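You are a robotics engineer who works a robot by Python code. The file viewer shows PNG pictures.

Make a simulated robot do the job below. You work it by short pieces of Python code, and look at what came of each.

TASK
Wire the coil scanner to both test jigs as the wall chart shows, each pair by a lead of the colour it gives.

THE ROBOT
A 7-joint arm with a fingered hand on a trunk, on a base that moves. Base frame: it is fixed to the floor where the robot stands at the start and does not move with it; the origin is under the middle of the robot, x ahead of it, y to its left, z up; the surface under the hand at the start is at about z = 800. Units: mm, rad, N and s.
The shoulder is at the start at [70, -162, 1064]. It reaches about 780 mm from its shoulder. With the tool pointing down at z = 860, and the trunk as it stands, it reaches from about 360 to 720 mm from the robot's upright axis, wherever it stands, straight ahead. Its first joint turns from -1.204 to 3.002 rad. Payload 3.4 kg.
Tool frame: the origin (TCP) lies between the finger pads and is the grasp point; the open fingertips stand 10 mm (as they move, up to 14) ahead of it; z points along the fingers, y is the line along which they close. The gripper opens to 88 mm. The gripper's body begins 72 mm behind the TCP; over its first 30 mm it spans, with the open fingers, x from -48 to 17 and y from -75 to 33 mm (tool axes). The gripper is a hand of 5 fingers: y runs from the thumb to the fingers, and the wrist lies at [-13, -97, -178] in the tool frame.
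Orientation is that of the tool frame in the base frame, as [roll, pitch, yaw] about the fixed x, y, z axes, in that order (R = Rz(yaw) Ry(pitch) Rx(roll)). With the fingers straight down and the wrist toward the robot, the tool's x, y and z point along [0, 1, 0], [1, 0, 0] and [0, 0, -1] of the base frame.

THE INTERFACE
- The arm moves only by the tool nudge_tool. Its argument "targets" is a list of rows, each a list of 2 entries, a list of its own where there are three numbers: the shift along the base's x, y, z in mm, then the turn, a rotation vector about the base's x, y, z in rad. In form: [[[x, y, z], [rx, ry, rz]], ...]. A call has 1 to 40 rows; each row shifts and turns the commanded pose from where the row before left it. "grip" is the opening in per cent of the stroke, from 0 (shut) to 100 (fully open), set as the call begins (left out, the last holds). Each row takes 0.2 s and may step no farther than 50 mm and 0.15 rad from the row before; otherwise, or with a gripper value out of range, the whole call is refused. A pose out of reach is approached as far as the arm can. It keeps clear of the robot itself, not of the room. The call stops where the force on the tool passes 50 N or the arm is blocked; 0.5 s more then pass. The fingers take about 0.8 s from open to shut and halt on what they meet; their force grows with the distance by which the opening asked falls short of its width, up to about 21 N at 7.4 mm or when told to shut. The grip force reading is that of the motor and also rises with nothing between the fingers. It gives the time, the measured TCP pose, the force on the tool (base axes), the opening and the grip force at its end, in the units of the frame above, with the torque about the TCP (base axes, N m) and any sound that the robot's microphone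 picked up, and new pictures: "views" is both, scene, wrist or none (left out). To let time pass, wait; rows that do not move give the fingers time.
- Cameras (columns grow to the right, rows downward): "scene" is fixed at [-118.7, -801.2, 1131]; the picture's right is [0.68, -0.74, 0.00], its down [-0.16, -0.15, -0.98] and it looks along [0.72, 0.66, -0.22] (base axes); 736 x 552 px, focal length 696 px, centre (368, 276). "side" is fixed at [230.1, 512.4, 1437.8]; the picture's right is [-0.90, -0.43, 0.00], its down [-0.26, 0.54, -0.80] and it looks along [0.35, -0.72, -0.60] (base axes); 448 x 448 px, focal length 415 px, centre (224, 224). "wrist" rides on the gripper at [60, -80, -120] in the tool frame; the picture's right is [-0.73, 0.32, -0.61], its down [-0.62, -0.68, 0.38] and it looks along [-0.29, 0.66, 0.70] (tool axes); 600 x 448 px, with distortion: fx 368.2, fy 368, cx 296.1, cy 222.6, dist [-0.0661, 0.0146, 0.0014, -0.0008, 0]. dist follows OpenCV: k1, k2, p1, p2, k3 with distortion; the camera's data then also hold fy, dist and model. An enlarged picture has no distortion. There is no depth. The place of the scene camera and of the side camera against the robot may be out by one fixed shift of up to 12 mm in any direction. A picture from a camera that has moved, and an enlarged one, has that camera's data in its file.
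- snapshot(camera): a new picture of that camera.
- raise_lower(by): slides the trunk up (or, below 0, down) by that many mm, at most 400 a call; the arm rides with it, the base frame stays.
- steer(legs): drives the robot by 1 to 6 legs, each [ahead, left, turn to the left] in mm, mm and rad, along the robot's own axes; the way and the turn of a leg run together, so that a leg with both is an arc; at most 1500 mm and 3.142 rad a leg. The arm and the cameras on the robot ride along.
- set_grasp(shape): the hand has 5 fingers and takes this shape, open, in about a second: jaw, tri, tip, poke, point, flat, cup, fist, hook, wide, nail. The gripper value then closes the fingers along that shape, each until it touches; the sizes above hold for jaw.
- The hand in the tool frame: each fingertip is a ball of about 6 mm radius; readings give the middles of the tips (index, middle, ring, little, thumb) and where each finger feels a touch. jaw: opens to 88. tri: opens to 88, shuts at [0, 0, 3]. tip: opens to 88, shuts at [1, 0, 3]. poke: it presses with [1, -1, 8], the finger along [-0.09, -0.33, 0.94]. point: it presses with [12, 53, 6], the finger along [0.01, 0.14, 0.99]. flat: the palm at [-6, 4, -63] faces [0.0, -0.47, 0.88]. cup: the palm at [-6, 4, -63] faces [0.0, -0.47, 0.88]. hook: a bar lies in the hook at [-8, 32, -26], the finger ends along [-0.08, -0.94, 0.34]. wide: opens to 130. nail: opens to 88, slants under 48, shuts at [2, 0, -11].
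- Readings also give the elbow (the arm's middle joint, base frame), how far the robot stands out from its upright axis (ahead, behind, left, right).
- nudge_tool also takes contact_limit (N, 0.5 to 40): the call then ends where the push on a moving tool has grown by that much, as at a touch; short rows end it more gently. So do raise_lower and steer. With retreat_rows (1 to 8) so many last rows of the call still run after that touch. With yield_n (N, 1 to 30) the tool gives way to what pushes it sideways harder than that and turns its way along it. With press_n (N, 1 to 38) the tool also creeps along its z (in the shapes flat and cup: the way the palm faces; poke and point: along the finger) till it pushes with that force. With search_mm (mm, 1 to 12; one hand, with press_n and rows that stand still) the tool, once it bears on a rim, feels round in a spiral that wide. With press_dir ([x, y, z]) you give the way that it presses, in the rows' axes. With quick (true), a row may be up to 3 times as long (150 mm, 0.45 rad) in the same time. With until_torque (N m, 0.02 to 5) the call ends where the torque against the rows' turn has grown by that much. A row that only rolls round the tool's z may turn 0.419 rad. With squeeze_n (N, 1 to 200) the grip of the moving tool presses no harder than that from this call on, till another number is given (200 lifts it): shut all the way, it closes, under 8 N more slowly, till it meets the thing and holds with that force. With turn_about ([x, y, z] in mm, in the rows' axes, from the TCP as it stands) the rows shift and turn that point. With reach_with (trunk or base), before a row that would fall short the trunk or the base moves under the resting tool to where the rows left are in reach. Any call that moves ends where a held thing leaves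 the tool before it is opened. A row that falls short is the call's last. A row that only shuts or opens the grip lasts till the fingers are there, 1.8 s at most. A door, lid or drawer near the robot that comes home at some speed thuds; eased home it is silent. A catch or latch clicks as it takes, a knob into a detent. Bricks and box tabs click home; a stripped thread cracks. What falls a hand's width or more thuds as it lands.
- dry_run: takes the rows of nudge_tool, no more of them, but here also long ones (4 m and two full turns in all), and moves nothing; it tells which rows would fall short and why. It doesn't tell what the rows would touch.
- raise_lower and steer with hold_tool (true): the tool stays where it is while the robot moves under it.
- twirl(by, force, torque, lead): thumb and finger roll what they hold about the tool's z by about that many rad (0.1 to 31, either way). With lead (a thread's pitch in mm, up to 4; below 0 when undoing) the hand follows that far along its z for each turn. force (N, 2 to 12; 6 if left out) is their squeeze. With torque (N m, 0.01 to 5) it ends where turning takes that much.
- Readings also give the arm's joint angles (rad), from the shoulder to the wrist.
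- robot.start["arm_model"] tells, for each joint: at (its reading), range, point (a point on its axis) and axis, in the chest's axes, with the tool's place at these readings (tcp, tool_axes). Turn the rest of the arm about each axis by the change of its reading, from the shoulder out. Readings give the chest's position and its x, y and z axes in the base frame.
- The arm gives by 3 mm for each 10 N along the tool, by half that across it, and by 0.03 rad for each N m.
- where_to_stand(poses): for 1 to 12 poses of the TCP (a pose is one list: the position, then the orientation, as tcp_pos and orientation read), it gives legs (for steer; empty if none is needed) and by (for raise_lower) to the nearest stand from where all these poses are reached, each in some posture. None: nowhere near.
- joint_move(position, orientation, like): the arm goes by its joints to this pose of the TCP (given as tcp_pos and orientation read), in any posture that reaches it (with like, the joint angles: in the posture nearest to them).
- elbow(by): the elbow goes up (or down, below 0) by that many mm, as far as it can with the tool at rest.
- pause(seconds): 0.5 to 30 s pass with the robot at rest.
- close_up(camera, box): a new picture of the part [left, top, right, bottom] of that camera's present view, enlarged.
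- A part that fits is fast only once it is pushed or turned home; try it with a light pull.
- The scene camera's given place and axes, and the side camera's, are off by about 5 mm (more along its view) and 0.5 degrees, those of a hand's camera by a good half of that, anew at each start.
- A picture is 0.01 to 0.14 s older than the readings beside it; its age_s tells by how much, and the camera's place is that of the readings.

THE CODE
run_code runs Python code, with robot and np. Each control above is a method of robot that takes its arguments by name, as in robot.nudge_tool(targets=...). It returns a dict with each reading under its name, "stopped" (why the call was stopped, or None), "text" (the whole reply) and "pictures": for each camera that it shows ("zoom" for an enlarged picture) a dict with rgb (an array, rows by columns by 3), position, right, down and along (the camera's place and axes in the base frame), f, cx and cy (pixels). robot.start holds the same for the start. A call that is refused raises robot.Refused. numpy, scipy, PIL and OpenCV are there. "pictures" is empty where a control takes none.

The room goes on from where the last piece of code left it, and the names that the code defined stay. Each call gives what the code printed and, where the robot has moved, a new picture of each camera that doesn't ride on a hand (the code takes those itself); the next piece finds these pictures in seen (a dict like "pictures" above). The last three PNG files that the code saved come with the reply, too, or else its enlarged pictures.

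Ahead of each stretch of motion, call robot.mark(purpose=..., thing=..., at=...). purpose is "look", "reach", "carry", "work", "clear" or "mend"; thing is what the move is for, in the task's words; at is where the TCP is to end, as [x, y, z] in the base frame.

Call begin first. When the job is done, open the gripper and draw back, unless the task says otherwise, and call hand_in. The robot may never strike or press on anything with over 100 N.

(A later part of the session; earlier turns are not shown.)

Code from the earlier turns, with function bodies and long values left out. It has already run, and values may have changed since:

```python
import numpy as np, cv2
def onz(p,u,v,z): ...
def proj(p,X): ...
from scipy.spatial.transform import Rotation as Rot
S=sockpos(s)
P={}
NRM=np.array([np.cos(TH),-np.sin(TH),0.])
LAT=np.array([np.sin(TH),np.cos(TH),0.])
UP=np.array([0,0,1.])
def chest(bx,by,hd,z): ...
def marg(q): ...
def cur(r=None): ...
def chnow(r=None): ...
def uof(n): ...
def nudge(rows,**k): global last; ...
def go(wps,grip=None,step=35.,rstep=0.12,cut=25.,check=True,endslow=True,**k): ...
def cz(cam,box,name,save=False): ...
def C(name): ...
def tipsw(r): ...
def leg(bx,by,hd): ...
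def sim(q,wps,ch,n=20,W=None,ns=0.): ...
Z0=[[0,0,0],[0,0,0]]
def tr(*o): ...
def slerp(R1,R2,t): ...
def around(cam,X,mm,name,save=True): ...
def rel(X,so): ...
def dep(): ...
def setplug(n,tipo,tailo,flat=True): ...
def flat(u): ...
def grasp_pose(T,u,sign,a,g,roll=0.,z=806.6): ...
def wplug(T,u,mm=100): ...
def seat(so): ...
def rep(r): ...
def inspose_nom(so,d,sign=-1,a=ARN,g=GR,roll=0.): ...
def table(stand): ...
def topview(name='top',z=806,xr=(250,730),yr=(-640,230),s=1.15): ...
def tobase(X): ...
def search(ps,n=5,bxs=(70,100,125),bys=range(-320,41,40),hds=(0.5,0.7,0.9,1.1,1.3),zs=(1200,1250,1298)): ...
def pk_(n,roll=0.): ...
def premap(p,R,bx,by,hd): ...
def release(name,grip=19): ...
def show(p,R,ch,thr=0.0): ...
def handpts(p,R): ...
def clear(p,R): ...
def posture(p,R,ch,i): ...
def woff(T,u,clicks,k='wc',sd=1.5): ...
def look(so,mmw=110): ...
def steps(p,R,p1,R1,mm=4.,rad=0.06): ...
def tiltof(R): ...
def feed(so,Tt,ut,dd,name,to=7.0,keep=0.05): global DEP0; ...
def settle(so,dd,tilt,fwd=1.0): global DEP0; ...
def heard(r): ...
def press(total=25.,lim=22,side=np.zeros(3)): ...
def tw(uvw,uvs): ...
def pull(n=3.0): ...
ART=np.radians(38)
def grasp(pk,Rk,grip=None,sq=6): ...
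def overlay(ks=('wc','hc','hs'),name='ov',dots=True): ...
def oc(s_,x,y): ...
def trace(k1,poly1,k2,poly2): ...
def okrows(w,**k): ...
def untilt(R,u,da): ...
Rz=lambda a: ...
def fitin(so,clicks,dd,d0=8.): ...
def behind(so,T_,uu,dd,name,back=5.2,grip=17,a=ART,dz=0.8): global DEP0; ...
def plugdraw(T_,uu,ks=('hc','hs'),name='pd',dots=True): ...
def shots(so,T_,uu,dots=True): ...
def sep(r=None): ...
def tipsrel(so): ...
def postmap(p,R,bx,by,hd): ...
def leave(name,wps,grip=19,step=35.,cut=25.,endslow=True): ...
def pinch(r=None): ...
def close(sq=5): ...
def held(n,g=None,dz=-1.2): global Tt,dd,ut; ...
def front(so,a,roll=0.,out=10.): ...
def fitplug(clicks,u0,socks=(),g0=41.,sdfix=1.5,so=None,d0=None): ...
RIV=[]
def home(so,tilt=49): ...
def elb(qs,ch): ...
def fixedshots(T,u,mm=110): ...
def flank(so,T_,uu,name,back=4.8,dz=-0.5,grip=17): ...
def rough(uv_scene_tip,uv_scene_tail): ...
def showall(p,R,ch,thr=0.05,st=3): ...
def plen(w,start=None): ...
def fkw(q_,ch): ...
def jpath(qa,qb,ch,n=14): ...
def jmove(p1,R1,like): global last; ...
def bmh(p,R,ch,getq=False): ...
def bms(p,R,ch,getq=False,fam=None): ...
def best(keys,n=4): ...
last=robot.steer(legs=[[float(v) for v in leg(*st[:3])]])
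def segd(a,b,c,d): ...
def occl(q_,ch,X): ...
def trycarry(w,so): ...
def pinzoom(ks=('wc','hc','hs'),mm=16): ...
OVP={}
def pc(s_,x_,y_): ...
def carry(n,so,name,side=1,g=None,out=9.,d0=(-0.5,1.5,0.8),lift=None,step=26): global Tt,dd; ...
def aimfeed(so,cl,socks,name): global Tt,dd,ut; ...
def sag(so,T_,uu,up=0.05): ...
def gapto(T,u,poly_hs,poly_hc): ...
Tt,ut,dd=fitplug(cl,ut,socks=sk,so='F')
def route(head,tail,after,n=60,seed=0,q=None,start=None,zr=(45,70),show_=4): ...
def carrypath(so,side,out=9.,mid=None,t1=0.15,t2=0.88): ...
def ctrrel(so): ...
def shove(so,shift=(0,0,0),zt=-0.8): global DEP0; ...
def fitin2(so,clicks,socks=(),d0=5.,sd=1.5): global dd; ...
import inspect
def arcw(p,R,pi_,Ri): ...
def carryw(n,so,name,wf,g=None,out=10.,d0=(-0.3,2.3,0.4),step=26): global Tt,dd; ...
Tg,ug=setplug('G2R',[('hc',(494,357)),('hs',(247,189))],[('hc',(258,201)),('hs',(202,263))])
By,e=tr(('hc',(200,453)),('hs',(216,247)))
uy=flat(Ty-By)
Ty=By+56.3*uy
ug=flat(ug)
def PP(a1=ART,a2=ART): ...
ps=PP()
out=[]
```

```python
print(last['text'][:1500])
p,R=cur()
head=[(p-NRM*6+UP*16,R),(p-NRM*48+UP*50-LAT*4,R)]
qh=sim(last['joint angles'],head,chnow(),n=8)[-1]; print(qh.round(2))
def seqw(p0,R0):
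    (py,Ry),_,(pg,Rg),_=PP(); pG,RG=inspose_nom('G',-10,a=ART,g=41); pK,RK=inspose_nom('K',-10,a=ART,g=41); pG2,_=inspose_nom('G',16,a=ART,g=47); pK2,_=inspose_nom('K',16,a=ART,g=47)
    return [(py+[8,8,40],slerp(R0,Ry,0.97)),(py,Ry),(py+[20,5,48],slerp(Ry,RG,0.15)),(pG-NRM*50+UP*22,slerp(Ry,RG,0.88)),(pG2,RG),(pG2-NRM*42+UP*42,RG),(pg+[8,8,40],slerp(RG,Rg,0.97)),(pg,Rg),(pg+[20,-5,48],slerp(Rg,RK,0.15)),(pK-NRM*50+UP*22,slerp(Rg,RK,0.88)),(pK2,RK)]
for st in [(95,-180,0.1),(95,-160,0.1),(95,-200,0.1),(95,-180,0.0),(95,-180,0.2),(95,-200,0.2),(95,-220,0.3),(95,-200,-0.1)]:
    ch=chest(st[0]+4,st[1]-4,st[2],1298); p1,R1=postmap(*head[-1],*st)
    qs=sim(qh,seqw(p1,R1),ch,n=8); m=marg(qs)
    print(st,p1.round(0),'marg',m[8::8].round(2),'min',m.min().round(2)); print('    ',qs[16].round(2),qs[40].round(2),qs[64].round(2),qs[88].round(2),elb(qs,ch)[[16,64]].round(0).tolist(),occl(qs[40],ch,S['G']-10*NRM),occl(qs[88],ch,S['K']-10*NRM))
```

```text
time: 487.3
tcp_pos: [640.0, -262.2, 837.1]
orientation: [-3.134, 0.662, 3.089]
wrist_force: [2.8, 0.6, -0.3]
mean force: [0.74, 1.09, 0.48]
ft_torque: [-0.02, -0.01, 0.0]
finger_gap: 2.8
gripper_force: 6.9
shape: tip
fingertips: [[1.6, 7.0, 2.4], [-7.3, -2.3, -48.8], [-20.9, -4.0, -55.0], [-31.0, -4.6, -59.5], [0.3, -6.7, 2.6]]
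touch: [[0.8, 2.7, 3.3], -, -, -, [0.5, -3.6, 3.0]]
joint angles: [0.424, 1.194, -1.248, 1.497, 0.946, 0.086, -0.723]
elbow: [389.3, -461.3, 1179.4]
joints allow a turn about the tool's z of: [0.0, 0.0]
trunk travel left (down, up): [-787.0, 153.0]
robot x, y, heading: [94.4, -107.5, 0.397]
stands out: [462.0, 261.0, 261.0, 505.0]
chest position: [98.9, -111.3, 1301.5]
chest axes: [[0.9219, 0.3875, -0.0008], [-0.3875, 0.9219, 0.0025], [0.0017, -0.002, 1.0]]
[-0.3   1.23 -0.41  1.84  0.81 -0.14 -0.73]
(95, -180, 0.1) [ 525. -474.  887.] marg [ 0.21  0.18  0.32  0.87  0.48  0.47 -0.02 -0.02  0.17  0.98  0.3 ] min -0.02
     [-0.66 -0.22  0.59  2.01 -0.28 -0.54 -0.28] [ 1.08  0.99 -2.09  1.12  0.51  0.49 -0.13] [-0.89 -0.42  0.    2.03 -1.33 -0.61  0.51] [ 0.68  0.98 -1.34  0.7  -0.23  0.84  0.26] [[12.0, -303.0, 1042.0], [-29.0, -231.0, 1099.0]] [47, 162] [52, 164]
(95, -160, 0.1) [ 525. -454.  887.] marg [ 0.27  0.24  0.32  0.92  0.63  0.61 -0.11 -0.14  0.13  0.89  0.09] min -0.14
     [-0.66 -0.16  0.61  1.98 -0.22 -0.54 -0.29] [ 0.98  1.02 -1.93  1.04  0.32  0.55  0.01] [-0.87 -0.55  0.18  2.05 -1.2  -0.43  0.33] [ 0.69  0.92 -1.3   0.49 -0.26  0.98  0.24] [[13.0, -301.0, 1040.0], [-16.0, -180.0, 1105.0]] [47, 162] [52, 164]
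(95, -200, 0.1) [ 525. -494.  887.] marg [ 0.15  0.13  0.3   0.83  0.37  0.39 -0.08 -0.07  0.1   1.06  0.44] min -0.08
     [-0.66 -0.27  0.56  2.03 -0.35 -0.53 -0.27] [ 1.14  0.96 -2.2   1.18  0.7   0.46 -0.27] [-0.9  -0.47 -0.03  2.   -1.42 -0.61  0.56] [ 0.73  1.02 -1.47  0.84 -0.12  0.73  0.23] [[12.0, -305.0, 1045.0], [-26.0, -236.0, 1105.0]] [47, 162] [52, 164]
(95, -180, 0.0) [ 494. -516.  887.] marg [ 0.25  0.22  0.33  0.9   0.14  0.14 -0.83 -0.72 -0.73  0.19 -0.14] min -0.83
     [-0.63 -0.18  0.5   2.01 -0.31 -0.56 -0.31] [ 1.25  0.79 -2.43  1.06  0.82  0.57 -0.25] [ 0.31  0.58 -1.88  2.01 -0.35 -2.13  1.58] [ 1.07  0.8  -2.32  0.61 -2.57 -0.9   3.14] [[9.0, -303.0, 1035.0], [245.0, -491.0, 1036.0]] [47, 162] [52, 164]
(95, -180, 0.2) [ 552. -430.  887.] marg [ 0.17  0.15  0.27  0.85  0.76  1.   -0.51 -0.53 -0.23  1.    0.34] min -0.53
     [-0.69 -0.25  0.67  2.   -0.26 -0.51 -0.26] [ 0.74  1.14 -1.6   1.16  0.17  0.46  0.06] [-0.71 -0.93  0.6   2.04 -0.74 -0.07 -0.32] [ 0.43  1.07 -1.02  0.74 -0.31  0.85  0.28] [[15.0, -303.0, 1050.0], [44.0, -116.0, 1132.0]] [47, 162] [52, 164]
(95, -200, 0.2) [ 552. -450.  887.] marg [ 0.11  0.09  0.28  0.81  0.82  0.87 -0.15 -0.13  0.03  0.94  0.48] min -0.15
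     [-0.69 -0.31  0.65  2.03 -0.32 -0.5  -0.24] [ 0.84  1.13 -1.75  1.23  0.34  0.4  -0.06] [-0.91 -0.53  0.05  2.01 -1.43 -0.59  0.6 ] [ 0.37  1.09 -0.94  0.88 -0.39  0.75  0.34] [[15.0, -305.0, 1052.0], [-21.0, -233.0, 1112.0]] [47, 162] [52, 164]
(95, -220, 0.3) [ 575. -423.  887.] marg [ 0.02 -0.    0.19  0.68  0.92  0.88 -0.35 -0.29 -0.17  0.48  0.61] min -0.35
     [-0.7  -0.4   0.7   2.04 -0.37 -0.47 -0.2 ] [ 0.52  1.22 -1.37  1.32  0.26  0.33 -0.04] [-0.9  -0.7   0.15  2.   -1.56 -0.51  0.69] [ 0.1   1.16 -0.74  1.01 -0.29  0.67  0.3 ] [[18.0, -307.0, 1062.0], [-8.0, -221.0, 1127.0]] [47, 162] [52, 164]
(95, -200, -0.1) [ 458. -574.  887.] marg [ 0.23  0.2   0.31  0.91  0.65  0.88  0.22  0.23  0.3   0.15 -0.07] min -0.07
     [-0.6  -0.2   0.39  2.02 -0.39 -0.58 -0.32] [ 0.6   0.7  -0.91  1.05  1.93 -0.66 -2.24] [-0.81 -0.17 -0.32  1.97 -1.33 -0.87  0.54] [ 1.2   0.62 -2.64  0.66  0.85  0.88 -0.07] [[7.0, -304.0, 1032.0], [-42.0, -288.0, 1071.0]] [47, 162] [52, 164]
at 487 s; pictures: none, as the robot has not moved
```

```python
print([j['range'] for j in robot.start['arm_model']['joints']] if 'joints' in robot.start['arm_model'] else robot.start['arm_model'])
def drytxt(wps):
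    p,R=cur(); rows=[]
    for p2,R2 in wps: rows.append([(p2-p).round(2).tolist(),Rot.from_matrix(R2@R.T).as_rotvec().round(4).tolist()]); p,R=p2,R2
    return robot.dry_run(targets=rows)['text']
for st in [(94.4,-107.5,0.397),(95,-180,0.1),(95,-170,0.0),(95,-180,-0.1),(95,-190,0.2),(95,-220,0.3)]:
    p1,R1=postmap(*head[-1],*st); ww=seqw(p1,R1)
    print(st,drytxt(head+[premap(a,b,*st) for a,b in ww])[:600])
```

```text
{'at': [2.48517, 0.53075, -1.83207, 1.83033, 1.7654, -1.39609, 1.2521], 'range': [[-1.15192, 2.96706], [-0.40143, 2.56563], [-2.56563, 2.56563], [0.03491, 2.51327], [-2.86234, 2.86234], [-1.41372, 1.41372], [-3.00197, 3.00197]], 'point': [[69.4, -93.7, 0.2], [69.4, -160.3, 0.3], [118.2, -207.1, 63.7], [246.2, -292.6, 218.1], [293.8, -222.3, 242.5], [356.1, -56.3, 250.6], [389.2, -56.4, 206.7]], 'axis': [[0.0, -1.0, 0.0013], [0.7925, -0.0008, -0.6099], [0.526, -0.5053, 0.6841], [-0.6859, 0.2236, 0.6925], [0.3511, 0.9352, 0.0457], [0.758, -0.3126, 0.5725], [0.6024, -0.0012, -0.7982]], 'slides': [False, False, False, False, False, False, False], 'tcp': [453.1, -44.0, 72.8], 'tool_axes': [[0.0001, 1.0, -0.0014], [1.0, -0.0001, 0.0007], [0.0007, -0.0014, -1.0]]}
(94.4, -107.5, 0.397) would fall short: row 13 (row 13: the arm is stretched; short by 29.0 mm and 0.07 rad; the last pose is in reach with the trunk moved by -200.0 mm; with reach_with the robot looks for a place from which the rows are in reach)
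fingertips at the last pose, as now bent (base frame): [[626.0, -554.0, 837.0], [600.0, -561.0, 883.0], [607.0, -564.0, 896.0], [612.0, -565.0, 906.0], [626.0, -568.0, 839.0]]
(95, -180, 0.1) every row is in reach
fingertips at the last pose, as now bent (base frame): [[712.0, -309.0, 837.0], [689.0, -324.0, 883.0], [696.0, -324.0, 896.0], [702.0, -324.0, 906.0], [715.0, -323.0, 839.0]]
(95, -170, 0.0) every row is in reach
fingertips at the last pose, as now bent (base frame): [[733.0, -256.0, 837.0], [711.0, -273.0, 883.0], [719.0, -272.0, 896.0], [724.0, -272.0, 906.0], [737.0, -269.0, 839.0]]
(95, -180, -0.1) every row is in reach
fingertips at the last pose, as now bent (base frame): [[740.0, -182.0, 837.0], [720.0, -201.0, 883.0], [728.0, -200.0, 896.0], [733.0, -199.0, 906.0], [746.0, -195.0, 839.0]]
(95, -190, 0.2) would fall short: row 9 (row 9: the arm would meet the robot's body; short by 5.0 mm and 0.017 rad; another posture of the arm reaches the last pose; with reach_with the robot looks for a place from which the rows are in reach)
fingertips at the last pose, as now bent (base frame): [[687.0, -360.0, 837.0], [662.0, -372.0, 883.0], [670.0, -374.0, 896.0], [675.0, -374.0, 906.0], [689.0, -374.0, 839.0]]
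(95, -220, 0.3) would fall short: row 9, 10, 11 (row 9: the arm would meet the robot's body; short by 26.0 mm and 0.122 rad; another posture of the arm reaches the last pose; with reach_with the robot looks for a place from which the rows are in reach)
fingertips at the last pose, as now bent (base frame): [[656.0, -388.0, 837.0], [630.0, -398.0, 883.0], [637.0, -400.0, 896.0], [643.0, -400.0, 906.0], [656.0, -402.0, 839.0]]
at 487 s; pictures: scene, side
```

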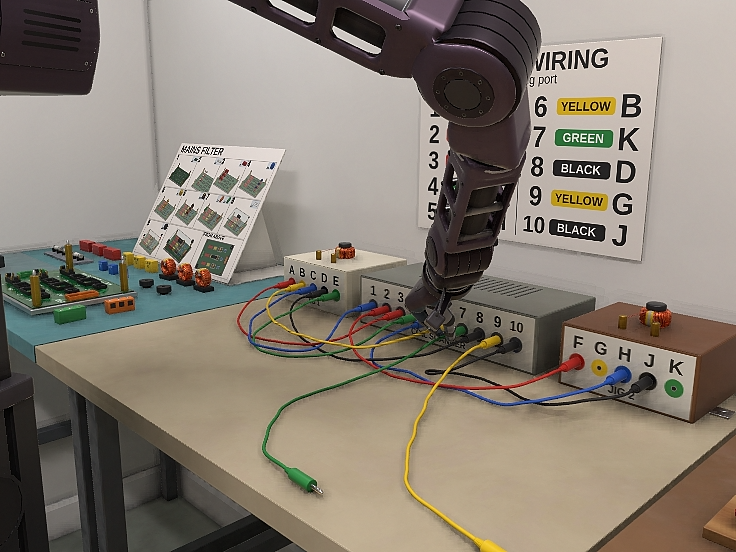

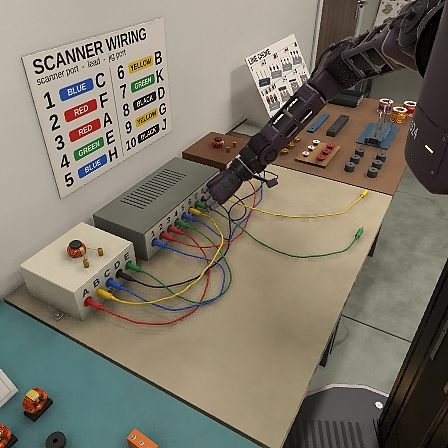

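```python
st=(95,-185,0.02)
okall=True
for s2 in [st,(90,-178,0.0),(95,-192,0.05)]:
    p1,R1=postmap(*head[-1],*s2); ww=seqw(p1,R1); ww.append((ww[-1][0]+NRM*10,ww[-1][1])); t_=drytxt(head+[premap(a,b,*s2) for a,b in ww]); print(s2,t_[:150]); okall&='every row is in reach' in t_
if okall:
    p,R=release('green plug in port 7',grip=18)
    head=[(p-NRM*6+UP*16,R),(p-NRM*48+UP*50-LAT*4,R)]
    r=go(head,step=30); rep(r)
    robot.mark(purpose='reach',thing='yellow lead, plug for socket G',at=postmap(*cur(),*st)[0].round(1).tolist())
    last=robot.steer(legs=[[float(v) for v in leg(*st)]]); print(last['stopped'],last['robot x, y, heading'],last['joint angles']); rep(last); seat('7')
```

```text
(95, -185, 0.02) every row is in reach
fingertips at the last pose, as now bent (base frame): [[734.0, -252.0, 837.0], [712.0, -268.0, 883.0], [719.0, -268.0, 896.0], 
(90, -178, 0.0) every row is in reach
fingertips at the last pose, as now bent (base frame): [[744.0, -243.0, 837.0], [722.0, -260.0, 883.0], [730.0, -260.0, 896.0], 
(95, -192, 0.05) would fall short: row 9 (row 9: the arm would meet the robot's body; short by 7.0 mm and 0.035 rad; another posture of the arm reaches the last pose;
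at 487 s; pictures: scene, side
```

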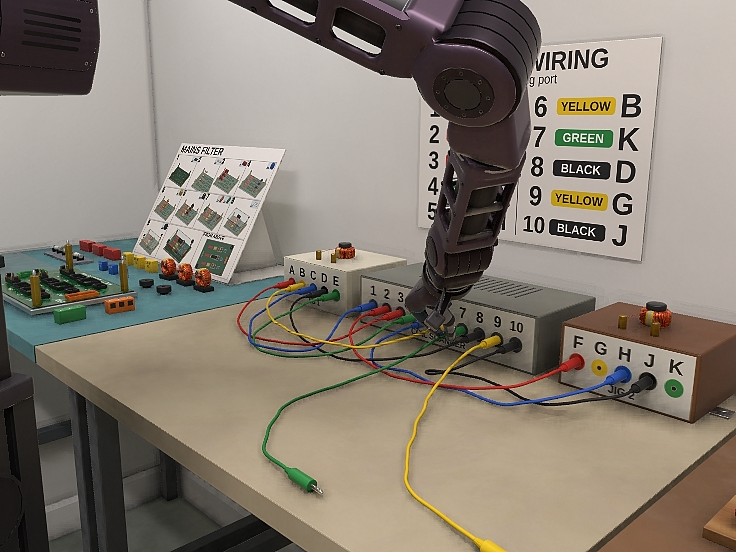

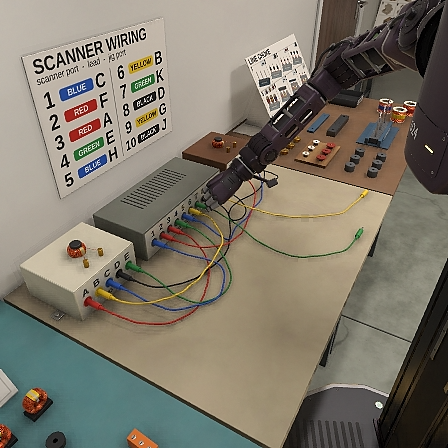

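```python
for s2 in [(95,-170,0.0),(95,-160,0.0),(85,-165,0.0),(95,-178,0.03),(95,-150,0.0),(95,-170,-0.1),(95,-160,0.1),(85,-160,0.0)]:
    p1,R1=postmap(*head[-1],*s2); ww=seqw(p1,R1); ww.append((ww[-1][0]+NRM*10,ww[-1][1])); t_=drytxt(head+[premap(a,b,*s2) for a,b in ww])
    print(s2,t_.split('\n')[0][:130],[round(float(bms(p_,R_,chest(s2[0]+4,s2[1]-4,s2[2],1298))),2) for p_,R_ in PP()])
```

```text
(95, -170, 0.0) every row is in reach [0.39, 0.65, 0.15, 0.17]
(95, -160, 0.0) would fall short: row 14 (row 14: the arm is stretched; short by 10.0 mm and 0.0 rad; the last pose is in reach with the trunk mov [0.39, 0.61, 0.19, 0.04]
(85, -165, 0.0) would fall short: row 13, 14 (row 13: the arm is stretched; short by 5.0 mm and 0.017 rad; the last pose is in reach with the trun [0.42, 0.57, 0.19, -0.1]
(95, -178, 0.03) every row is in reach [0.37, 0.7, 0.13, 0.27]
(95, -150, 0.0) would fall short: row 13, 14 (row 13: the arm is stretched; short by 6.0 mm and 0.017 rad; the last pose is in reach with the trun [0.4, 0.57, 0.23, -0.22]
(95, -170, -0.1) would fall short: row 14 (row 14: the arm is stretched; short by 12.0 mm and 0.0 rad; the last pose is in reach with the trunk mov [0.46, 0.58, 0.2, -0.0]
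(95, -160, 0.1) every row is in reach [0.31, 0.64, 0.16, 0.15]
(85, -160, 0.0) would fall short: row 13, 14 (row 13: the arm is stretched; short by 6.0 mm and 0.017 rad; the last pose is in reach with the trun [0.42, 0.55, 0.2, -0.22]
at 487 s; pictures: scene, side
```

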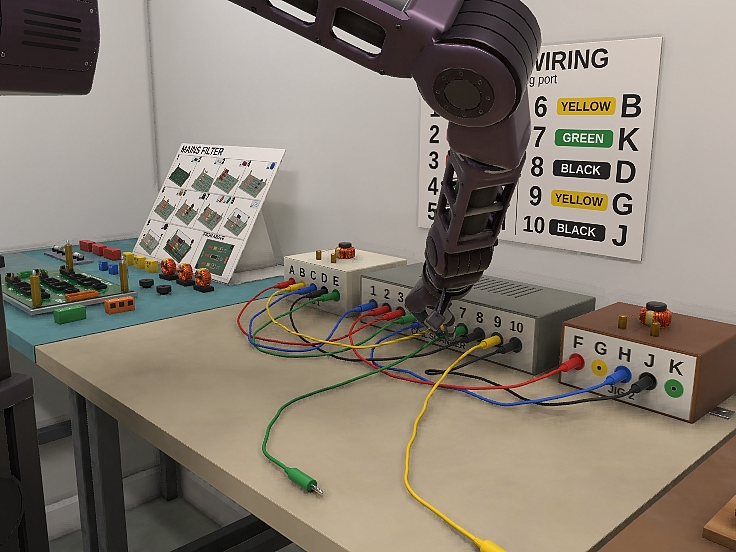

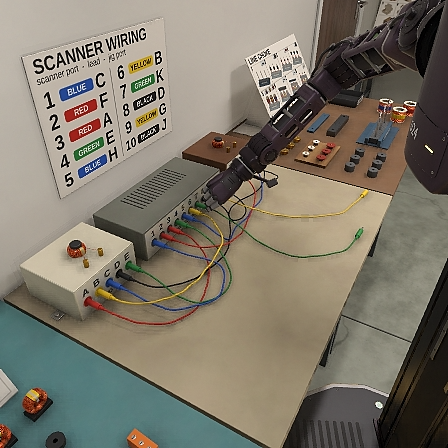

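```python
out=[]
for by in (-110,-125,-140,-155,-170):
  for hd in (-0.1,0.0,0.1,0.2):
    for z in (1160,1200,1240,1270):
        m=[bms(p_,R_,chest(99,by-4,hd,z)) for p_,R_ in PP()]; out.append((round(float(min(m[2],m[0],m[3]*0.6)),3),by,hd,z,np.round(m,2).tolist()))
out.sort(reverse=True)
for o_ in out[:10]:
    s2=(95,o_[1],o_[2]); dz=1298-o_[3]
    p1,R1=postmap(*head[-1],*s2); ww=seqw(p1,R1); ww.append((ww[-1][0]+NRM*10,ww[-1][1])); t_=drytxt(head+[(premap(a,b,*s2)[0]+UP*dz,premap(a,b,*s2)[1]) for a,b in ww])
    print(o_,t_.split('\n')[0][:110])
```

```text
(0.205, -140, 0.0, 1240, [0.33, 0.71, 0.2, 0.35]) every row is in reach
(0.176, -155, -0.1, 1240, [0.31, 0.73, 0.18, 0.38]) every row is in reach
(0.17, -170, -0.1, 1270, [0.41, 0.71, 0.17, 0.3]) every row is in reach
(0.167, -125, 0.1, 1240, [0.29, 0.65, 0.2, 0.28]) every row is in reach
(0.165, -140, 0.2, 1240, [0.21, 0.69, 0.16, 0.4]) would fall short: row 12 (row 12: joint 1, 5 at its end (1 is at the shoulder); short by 152.0 mm and 0.541 ra
(0.165, -155, 0.0, 1270, [0.37, 0.71, 0.18, 0.27]) every row is in reach
(0.164, -125, 0.2, 1240, [0.22, 0.65, 0.16, 0.31]) would fall short: row 12 (row 12: joint 1, 5 at its end (1 is at the shoulder); short by 173.0 mm and 0.628 ra
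(0.16, -155, 0.1, 1270, [0.29, 0.71, 0.16, 0.34]) every row is in reach
(0.153, -140, -0.1, 1240, [0.33, 0.69, 0.18, 0.25]) every row is in reach
(0.151, -140, 0.1, 1240, [0.28, 0.71, 0.15, 0.4]) every row is in reach
at 487 s; pictures: scene, side
```

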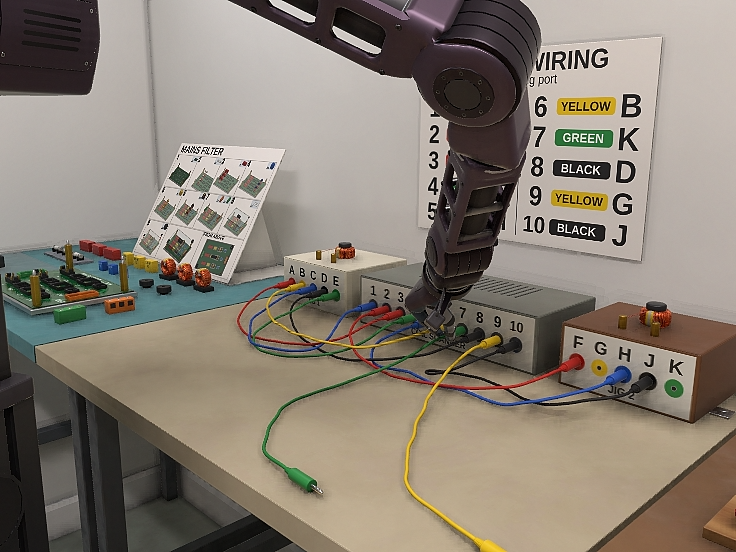

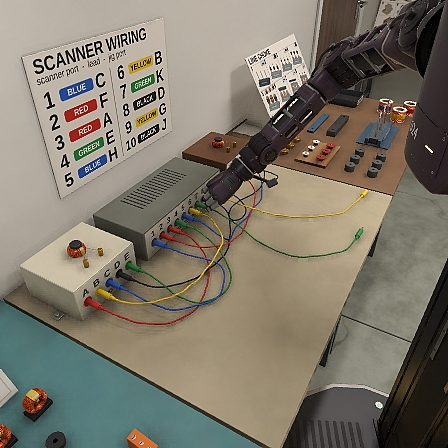

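```python
st=(95,-172,0.02)
p,R=release('green plug in port 7',grip=18)
head=[(p-NRM*6+UP*16,R),(p-NRM*48+UP*50-LAT*4,R)]
r=go(head,step=30); rep(r)
robot.mark(purpose='reach',thing='yellow lead, plug for socket G',at=postmap(*cur(),*st)[0].round(1).tolist())
last=robot.steer(legs=[[float(v) for v in leg(*st)]]); print(last['stopped'],last['robot x, y, heading'],last['joint angles']); rep(last); seat('7')
```

```text
t 488.7 stop  tcp [640.7, -261.2, 838.1] F [0.3, 0.8, -0.4] mean [1.06, 0.3, -0.06] gap 17.3 gf 0.1 []
   tips [0.2, 14.3, 3.3] [0.1, -15.0, 2.5] touch None z [835.3 836.2]
go 5 rows; err [-1.9 -1.7  0.1] [0. 0. 0.]  t 490.2 stop None tcp [590.6, -263.7, 888.2] F [0.4, 0.8, -1.1] gap 17.3 gf 0.1
t 490.2 stop  tcp [590.6, -263.7, 888.2] F [0.4, 0.8, -1.1] mean None gap 17.3 gf 0.1 []
   tips [0.2, 14.3, 3.3] [0.1, -15.0, 2.5] touch None z [885.4 886.3]
None [98.0, -172.7, 0.02] [-0.305, 1.232, -0.394, 1.852, 0.798, -0.155, -0.716]
t 491.9 stop  tcp [500.2, -497.4, 888.5] F [-0.2, 0.1, 0.1] mean None gap 17.3 gf 0.1 []
   tips [0.2, 14.3, 3.3] [0.1, -15.0, 2.5] touch None z [885.7 886.5]
at 492 s; pictures: scene, side, seat.png
```

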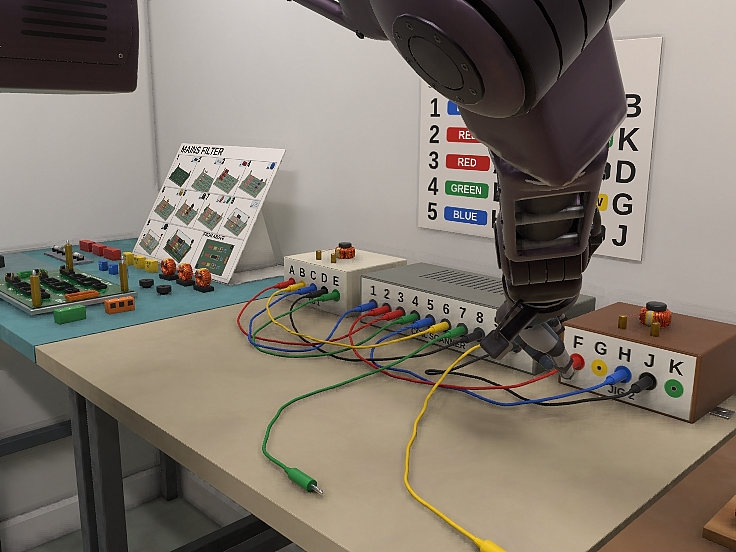

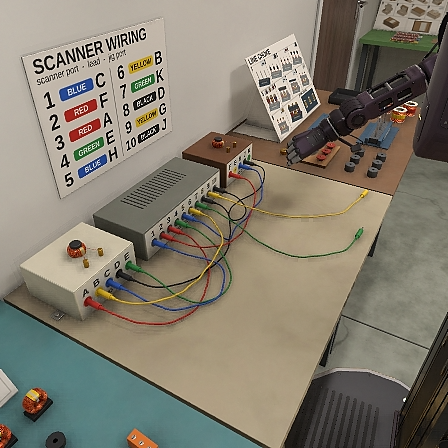

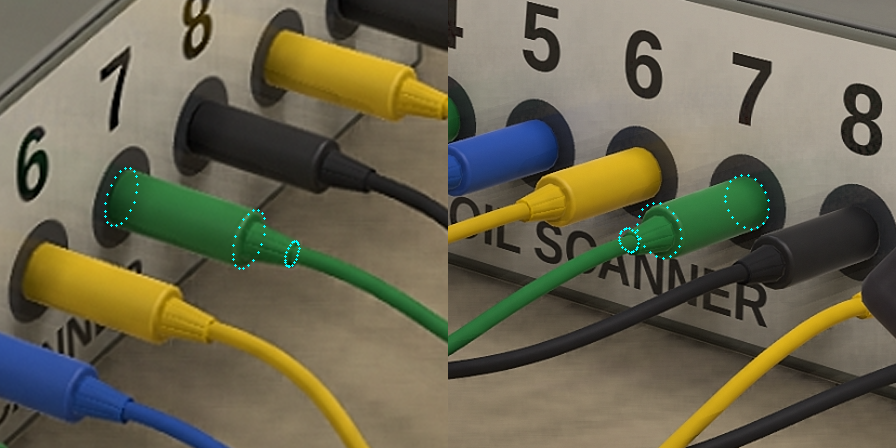

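```python
T,u=P['Y2R'][0],flat(uof('Y2R'))
pk,Rk=grasp_pose(T,u,-1,ART,41,0,807.3); print(pk,bms(pk,Rk,chnow(),True))
p,R=cur(); pi_,Ri=inspose_nom('G',-10,a=ART,g=41)
h_=pi_-pk; h_[2]=0; h_/=np.linalg.norm(h_)
w3=[(pk+[0,0,14],Rk),(pk+h_*20+UP*48,slerp(Rk,Ri,0.15)),(pi_-NRM*50+UP*22-LAT*8,slerp(Rk,Ri,0.88)),(pi_,Ri)]
w=[(pk+[12,4,42],slerp(R,Rk,0.96)),(pk+[0,0,3.5],Rk)]
qs=sim(last['joint angles'],w+w3,chnow(),n=8); print(qs[::8].round(2),marg(qs).min(),okrows(w),elb(qs,chnow())[::8].round(0))
print(drytxt(w+w3)[:200])
```

```text
[ 301.214 -549.92   809.787] (np.float64(0.38705312769232036), array([-0.765,  0.219,  0.196,  1.987, -0.6  , -0.771,  0.39 ]))
[[-0.3   1.23 -0.39  1.85  0.8  -0.16 -0.72]
 [-0.68 -0.09  0.48  2.16 -0.22 -0.71 -0.33]
 [-0.63 -0.15  0.52  2.   -0.29 -0.57 -0.29]
 [-0.65 -0.14  0.52  2.05 -0.27 -0.61 -0.29]
 [-0.78  0.07  0.42  2.16 -0.08 -0.63 -0.36]
 [ 0.99  1.22 -1.88  1.58  0.88  0.15 -0.6 ]
 [ 1.17  0.91 -2.26  1.13  0.66  0.52 -0.23]] 0.25169171181076644 True [[ 167. -622. 1184.]
 [  -4. -321. 1043.]
 [   8. -305. 1037.]
 [   4. -307. 1040.]
 [ -27. -373. 1064.]
 [ 281. -612. 1220.]
 [ 358. -561. 1203.]]
every row is in reach
fingertips at the last pose, as now bent (base frame): [[614.0, -457.0, 836.0], [592.0, -472.0, 875.0], [599.0, -476.0, 888.0], [602.0, -477.0, 898.0], [611.0, -486.0, 837.0]]
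at 492 s; pictures: scene, side
```

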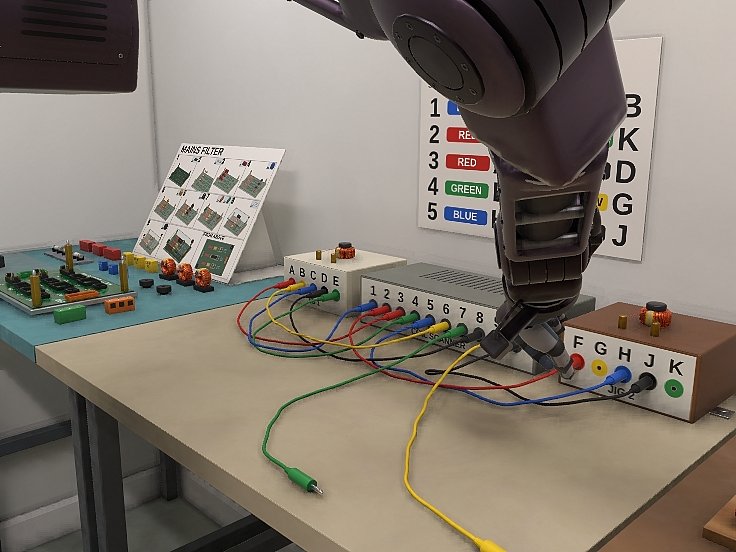

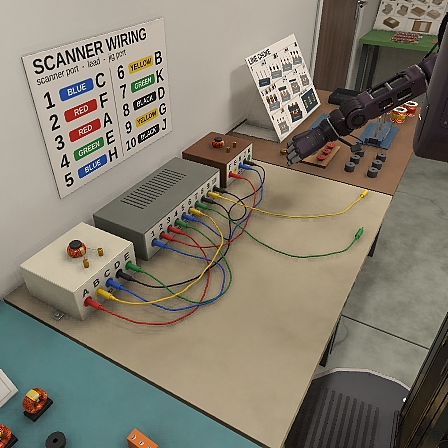

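```python
robot.mark(purpose='reach',thing='yellow lead, plug for socket G',at=pk.round(1).tolist())
r=go(w,step=34); rep(r); print(r['joint angles'])
wplug(T,u)
try: fixedshots(T,u)
except Exception as e: print(e); around('side',T-30*u,110,'hs')
```

```text
go 14 rows; err [-1.2 -0.7  0.5] [ 0.005 -0.     0.003]  t 495.8 stop None tcp [300.0, -550.6, 813.8] F [-0.7, -0.3, -0.3] gap 17.3 gf 0.1
t 495.8 stop  tcp [300.0, -550.6, 813.8] F [-0.7, -0.3, -0.3] mean None gap 17.3 gf 0.1 []
   tips [0.2, 14.3, 3.3] [0.1, -15.0, 2.5] touch None z [811.1 811.8]
[-0.721, 0.049, 0.342, 2.002, -0.476, -0.67, 0.101]
[[335.0, 308.0], [316.0, 261.0], [275.0, 155.0], [259.0, 113.0]]
at 496 s; pictures: scene, side, wc.png, fx.png
```

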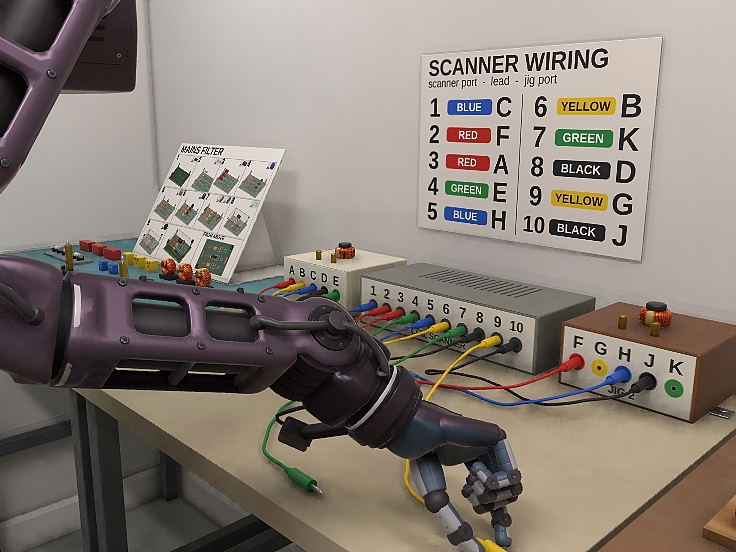

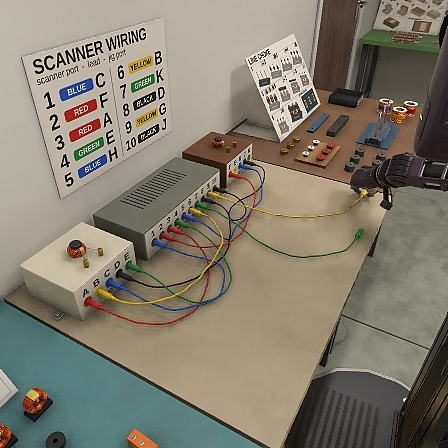

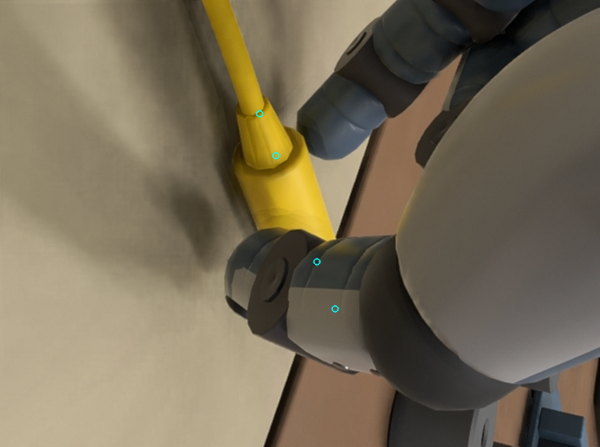

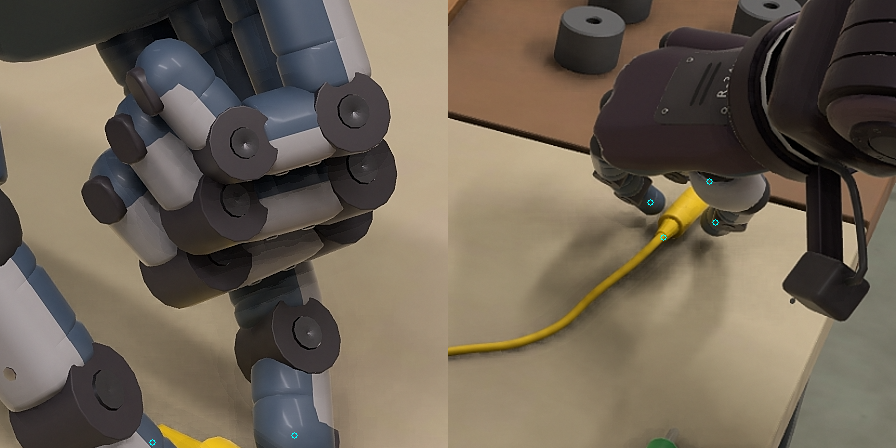

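```python
def close2(shift,sq=6):
    r=nudge([[[float(shift[0]),float(shift[1]),-2],[0,0,0]],Z0,Z0],press_n=3,press_dir=[0,0,-1]); rep(r)
    if not (r.get('touch') and (r['touch'][0] or r['touch'][4])) or max(tipsw(r)[[0,4],2])>809.6:
        r=nudge([Z0,Z0],press_n=3,press_dir=[0,0,-1]); rep(r)
    if max(tipsw(r)[[0,4],2])>810.8: print('TIPS HIGH'); return False
    r=nudge([Z0,Z0,Z0],grip=0,squeeze_n=sq,press_n=3,press_dir=[0,0,-1]); rep(r)
    ok=bool(r.get('touch') and r['touch'][0] and r['touch'][4]) and 16<sep()<25
    print('grasp ok',ok,'sep',sep()); return ok
ok=close2(-u*2.0+np.array([0.6,0,0]))
def wG(p,R,pi_,Ri):
    h_=pi_-p; h_[2]=0; h_/=np.linalg.norm(h_)
    return [(p+[0,0,14],R),(p+h_*20+UP*50,slerp(R,Ri,0.15)),(pi_-NRM*55+UP*28-LAT*6,slerp(R,Ri,0.9)),(pi_-NRM*16+UP*4,Ri),(pi_,Ri)]
if ok: carryw('Y2R','G','yellow plug to socket G',wG,g=41.,out=11.,d0=(-0.5,1.0,0.5))
```

```text
t 496.6 stop  tcp [301.3, -549.6, 810.2] F [0.0, -0.2, 1.1] mean [0.42, 0.19, 0.59] gap 17.3 gf 0.0 []
   tips [0.6, 12.8, 3.0] [0.1, -15.0, 2.5] touch [[3.1, 15.1, 9.8], None, None, None, None] z [807.5 808.2]
t 498.4 stop  tcp [301.7, -549.5, 810.6] F [0.0, -0.6, 3.7] mean [1.1, -0.84, 3.43] gap 5.9 gf 6.2 []
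   tips [0.7, 8.7, 4.3] [0.0, -10.3, 2.2] touch [[1.4, 8.3, 6.0], None, None, None, [0.3, -6.6, 3.3]] z [806.8 808.8]
grasp ok True sep 19.0
g 41.0 [-31.5  -0.6  29.1] [-0.79  -0.003  0.613]
True end [ 1.06  0.96 -2.03  1.14  0.37  0.47 -0.05] marg 0.3 elbow [ 342. -569. 1194.] min z 1050.0 sight [41, 174]
go 19 rows; err [ 1.3  1.2 -2.4] [ 0.    -0.006 -0.008]  t 503.4 stop None tcp [612.4, -468.7, 839.1] F [0.1, -0.6, 0.2] gap 6.5 gf 3.2
t 503.4 stop  tcp [612.4, -468.7, 839.1] F [0.1, -0.6, 0.2] mean None gap 6.5 gf 3.2 []
   tips [0.7, 8.7, 4.3] [1.1, -10.2, 1.8] touch [[1.0, 5.4, 4.8], None, None, None, [1.1, -5.9, 3.2]] z [835.3 837. ]
[0.979, 0.979, -1.871, 1.152, 0.188, 0.436, 0.058] 18.9
wc pred tip/front/rear/tail [[301.0, 253.0], [284.0, 208.0], [245.0, 105.0], [230.0, 65.0]] socket [[322.0, 279.0]]
hc pred tip/front/rear/tail [[406.0, 278.0], [362.0, 300.0], [274.0, 343.0], [244.0, 357.0]] socket [[431.0, 253.0]]
hs pred tip/front/rear/tail [[200.0, 225.0], [231.0, 234.0], [291.0, 252.0], [311.0, 258.0]] socket [[182.0, 215.0]]
wc [[236, 263], [191, 144]]
hc [[702, 200], [589, 254]]
hs [[1028, 199], [1221, 255]]
wc tip/front/rear/tail in overlay [[254, 309], [233, 254], [186, 130], [166, 78]]
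hc tip/front/rear/tail in overlay [[764, 169], [698, 202], [569, 264], [522, 287]]
hs tip/front/rear/tail in overlay [[982, 186], [1057, 208], [1200, 249], [1251, 264]]
at 503 s; pictures: scene, side, hs.png, pin.png, ov.png
```

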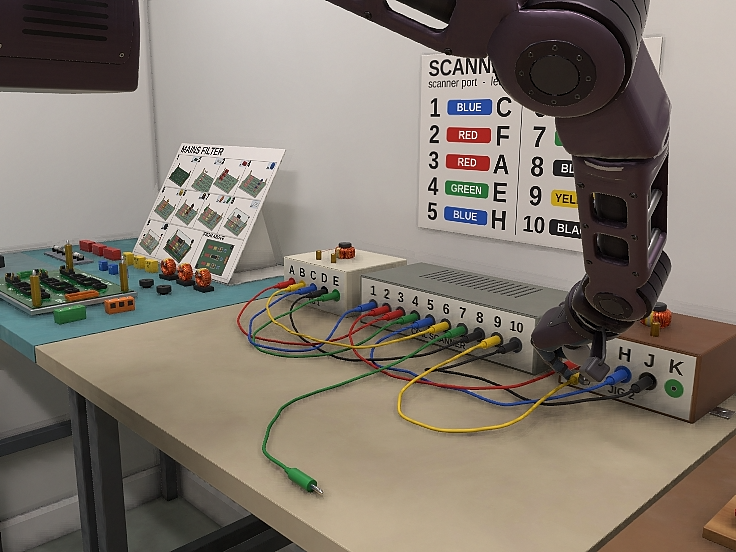

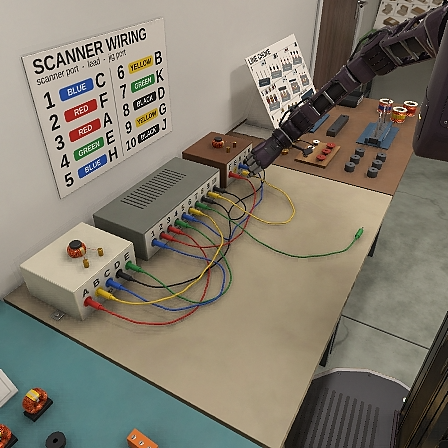

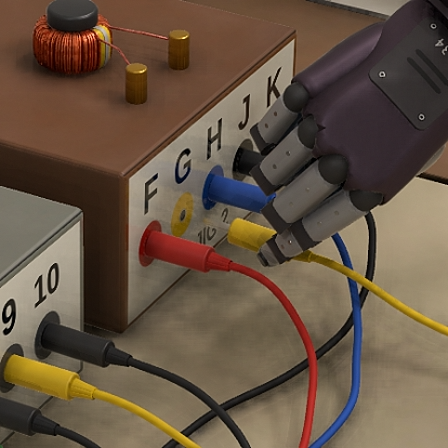

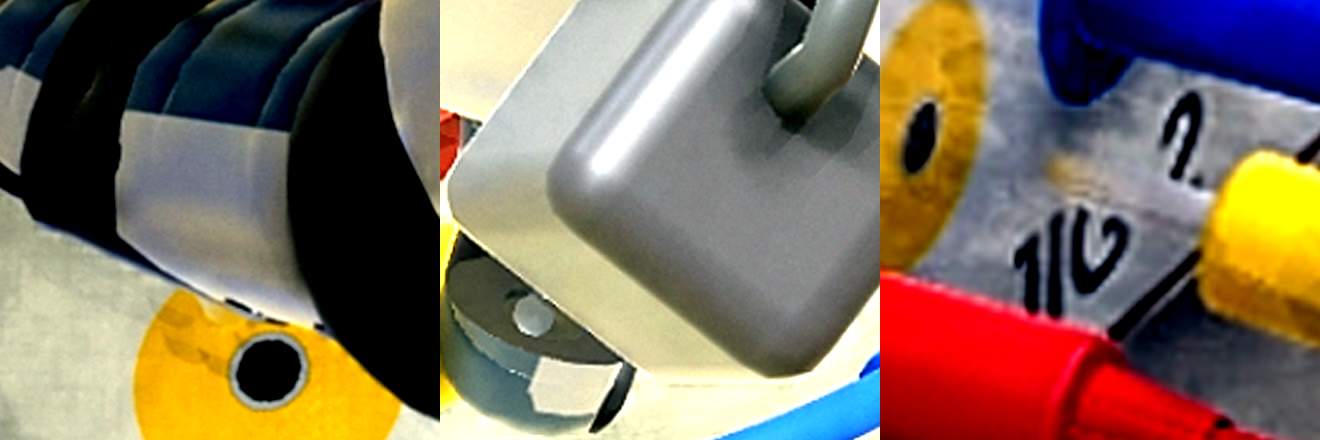

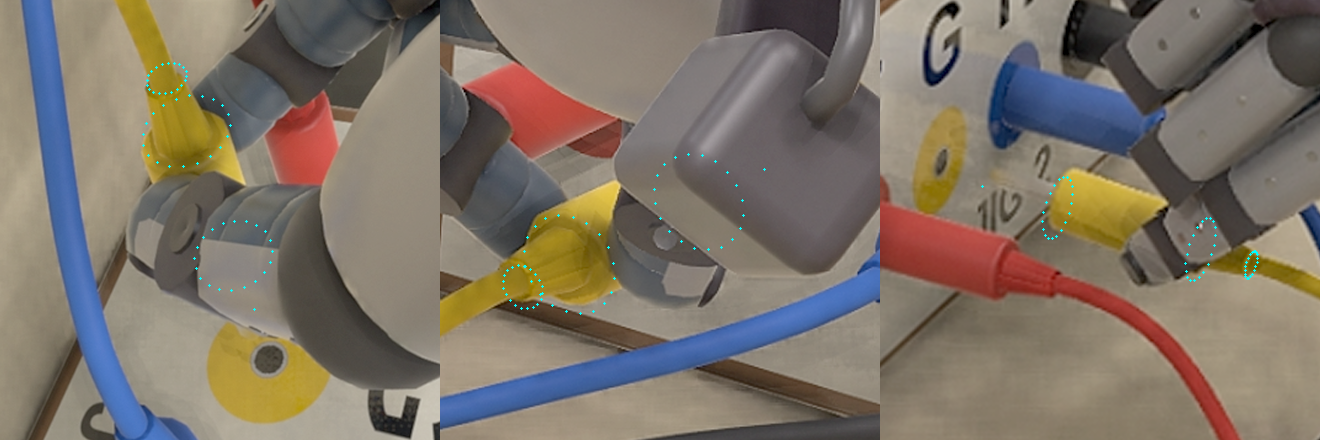

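```python
p,R=cur(); print(proj(C('hs'),[p+R@v+dd for v in RIV]).round(0))
cl=[pc(0,1046,171),oc(56.5,164,80),oc(46,186,140),oc(56.5,516,284),oc(46,568,258),oc(16,1066,201),('hs','r0',np.array([377,74.])),('hs','r1',np.array([421,117.]))]
Tt_,ut_,dd_=fitplug(cl,ut,socks=[('wc','G',pc(0,269,371)[2])],so='G')
for k in ('wc','hs'):
    i={'wc':0,'hs':2}[k]; _,ctr,sc=OVP[i]; print(k,((proj(C(k),[p+R@(Tt_-s_*ut_)+(dd_ if k!='wc' else 0) for s_ in (0,16)])-ctr)*sc+220+[440*i,0]).round(0).tolist())
around('wrist',p+R@Tt_,30,'w2')
```

```text
[[383.  79.]
 [423. 121.]]
tip [-30.7  -4.7  29.2] axis [-0.8   -0.055  0.597] g 41.1 pinch off axis [0.2 2.  1.2] off [-0.2  2.8  0.8] res [ 0.3 -0.4  0.1  1.3 -1.2 -1.2 -0.1 -1.1 -0.6  0.2 -0.7 -0.7  1.8  2.8 -0.2  2.3  0.6 -1.4]
tip rel. hole (in, left, up) [-10.2   -1.33  -0.45] sd [0.59 1.04 0.73] axis left/up -0.06 0.025 sd [0.013 0.025]
wc [[234.0, 313.0], [188.0, 183.0]]
hs [[1049.0, 167.0], [1237.0, 232.0]]
at 503 s; pictures: w2.png
```

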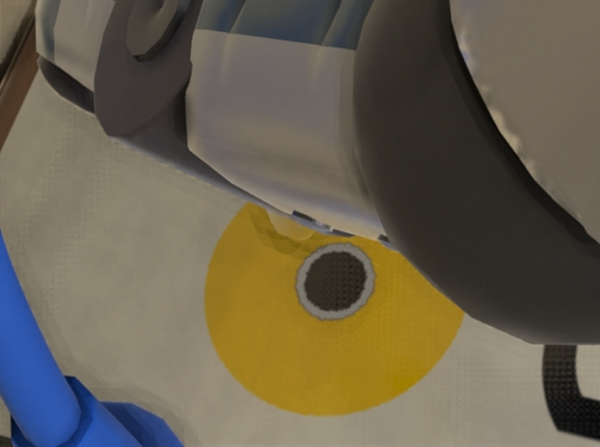

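```python
cl2=cl+[('w2',0,np.array([297,229.]))]
aimfeed('G',cl2,[('wc','G',pc(0,269,371)[2])],'yellow plug into socket G')
```

```text
tip [-30.5  -5.   29.5] axis [-0.797 -0.062  0.601] g 41.2 pinch off axis [0.2 2.  1.3] off [-0.2  2.8  0.8] res [ 0.3 -0.2  0.2  1.3 -1.4 -1.1 -0.2 -1.3 -0.4  0.3 -0.7 -0.5  1.8  2.8 -0.2  2.3  0.   0.   0.5 -1.5]
tip rel. hole (in, left, up) [-10.11  -1.63  -0.73] sd [0.44 0.26 0.25] axis left/up -0.067 0.02 sd [0.004 0.005]
t 505.9 stop stopped in row 8: the force on the tool changed by as much a tcp [626.9, -470.5, 839.9] F [-2.0, -0.4, -0.4] mean None gap 6.2 gf 4.6 []
   tips [0.7, 8.7, 4.3] [1.1, -10.2, 1.8] touch [[1.2, 6.0, 4.6], None, None, None, [0.9, -5.3, 2.3]] z [836.1 837.8]
depth 4.7
[-36.5   2.1   1.4]
wc [[267, 342], [241, 275], [184, 127], [160, 67]]
hc [[797, 143], [719, 186], [569, 272], [514, 302]]
hs [[944, 169], [1033, 198], [1202, 253], [1262, 273]]
at 506 s; pictures: scene, side, pd.png
```

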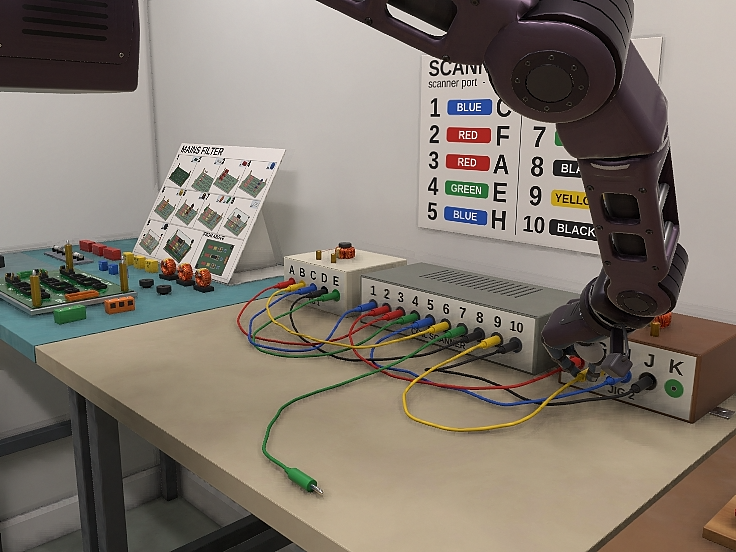

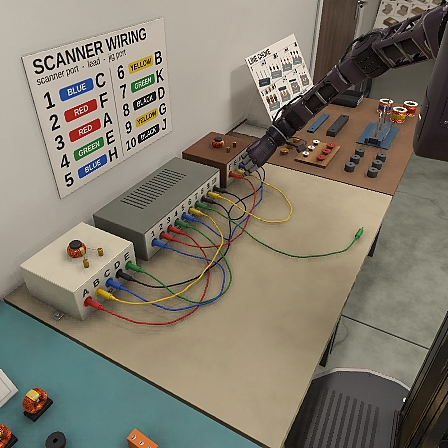

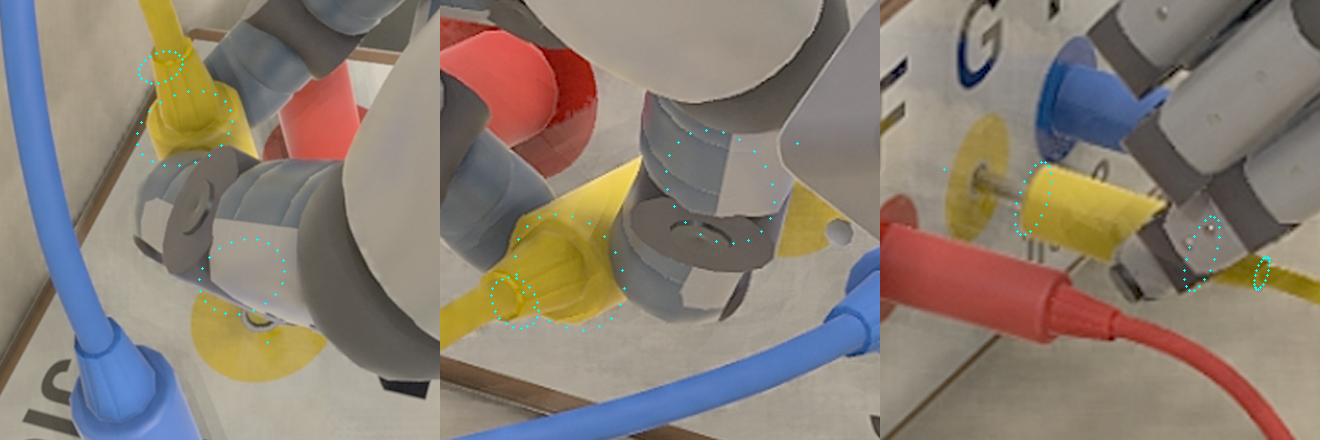

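```python
cl=[oc(56.5,173,50),oc(46,193,112),oc(56.5,500,298),oc(46,561,268),oc(16,1044,200),oc(56.5,1272,274)]
T_,uu=fitin2('G',cl,socks=[('wc','G',oc(0,262,318)[2])]); T_,uu=sag('G',T_,uu,up=0.065)
assert 3.3<rel(T_,'G')[0]<7
flank('G',T_,uu,'yellow plug into socket G',grip=16,back=5.2,dz=-0.6); shots('G',T_,uu); print(ctrrel('G'))
```

```text
depth, left, up [ 4.011 -0.009  0.029] dd [0.2 2.7 0.1] res [-0.9  0.2 -0.   0.4  0.3 -0.6 -1.8 -0.2 -0.1 -0.1 -0.  -0.6  1.1 -0.7 -0.   0.1  0.2 -0.1 -0.5] boot [-45.97   0.41  -1.34]
t 508.1 stop  tcp [617.1, -471.2, 835.6] F [-0.4, -0.7, -0.4] mean None gap 15.1 gf 0.1 []
   tips [1.3, 12.8, 2.7] [-0.4, -12.9, 3.4] touch None z [832.7 833.2]
err [1.9 0.6 0.3] tips [-45.6   1.2  -3.3] want [-47.09   0.25  -3.66]
wc [[272, 340], [244, 274], [180, 129], [154, 69]]
hc [[797, 139], [720, 185], [569, 274], [514, 306]]
hs [[944, 165], [1033, 196], [1202, 256], [1261, 277]]
[-45.2   1.   -3.5]
at 508 s; pictures: scene, side, pd.png
```

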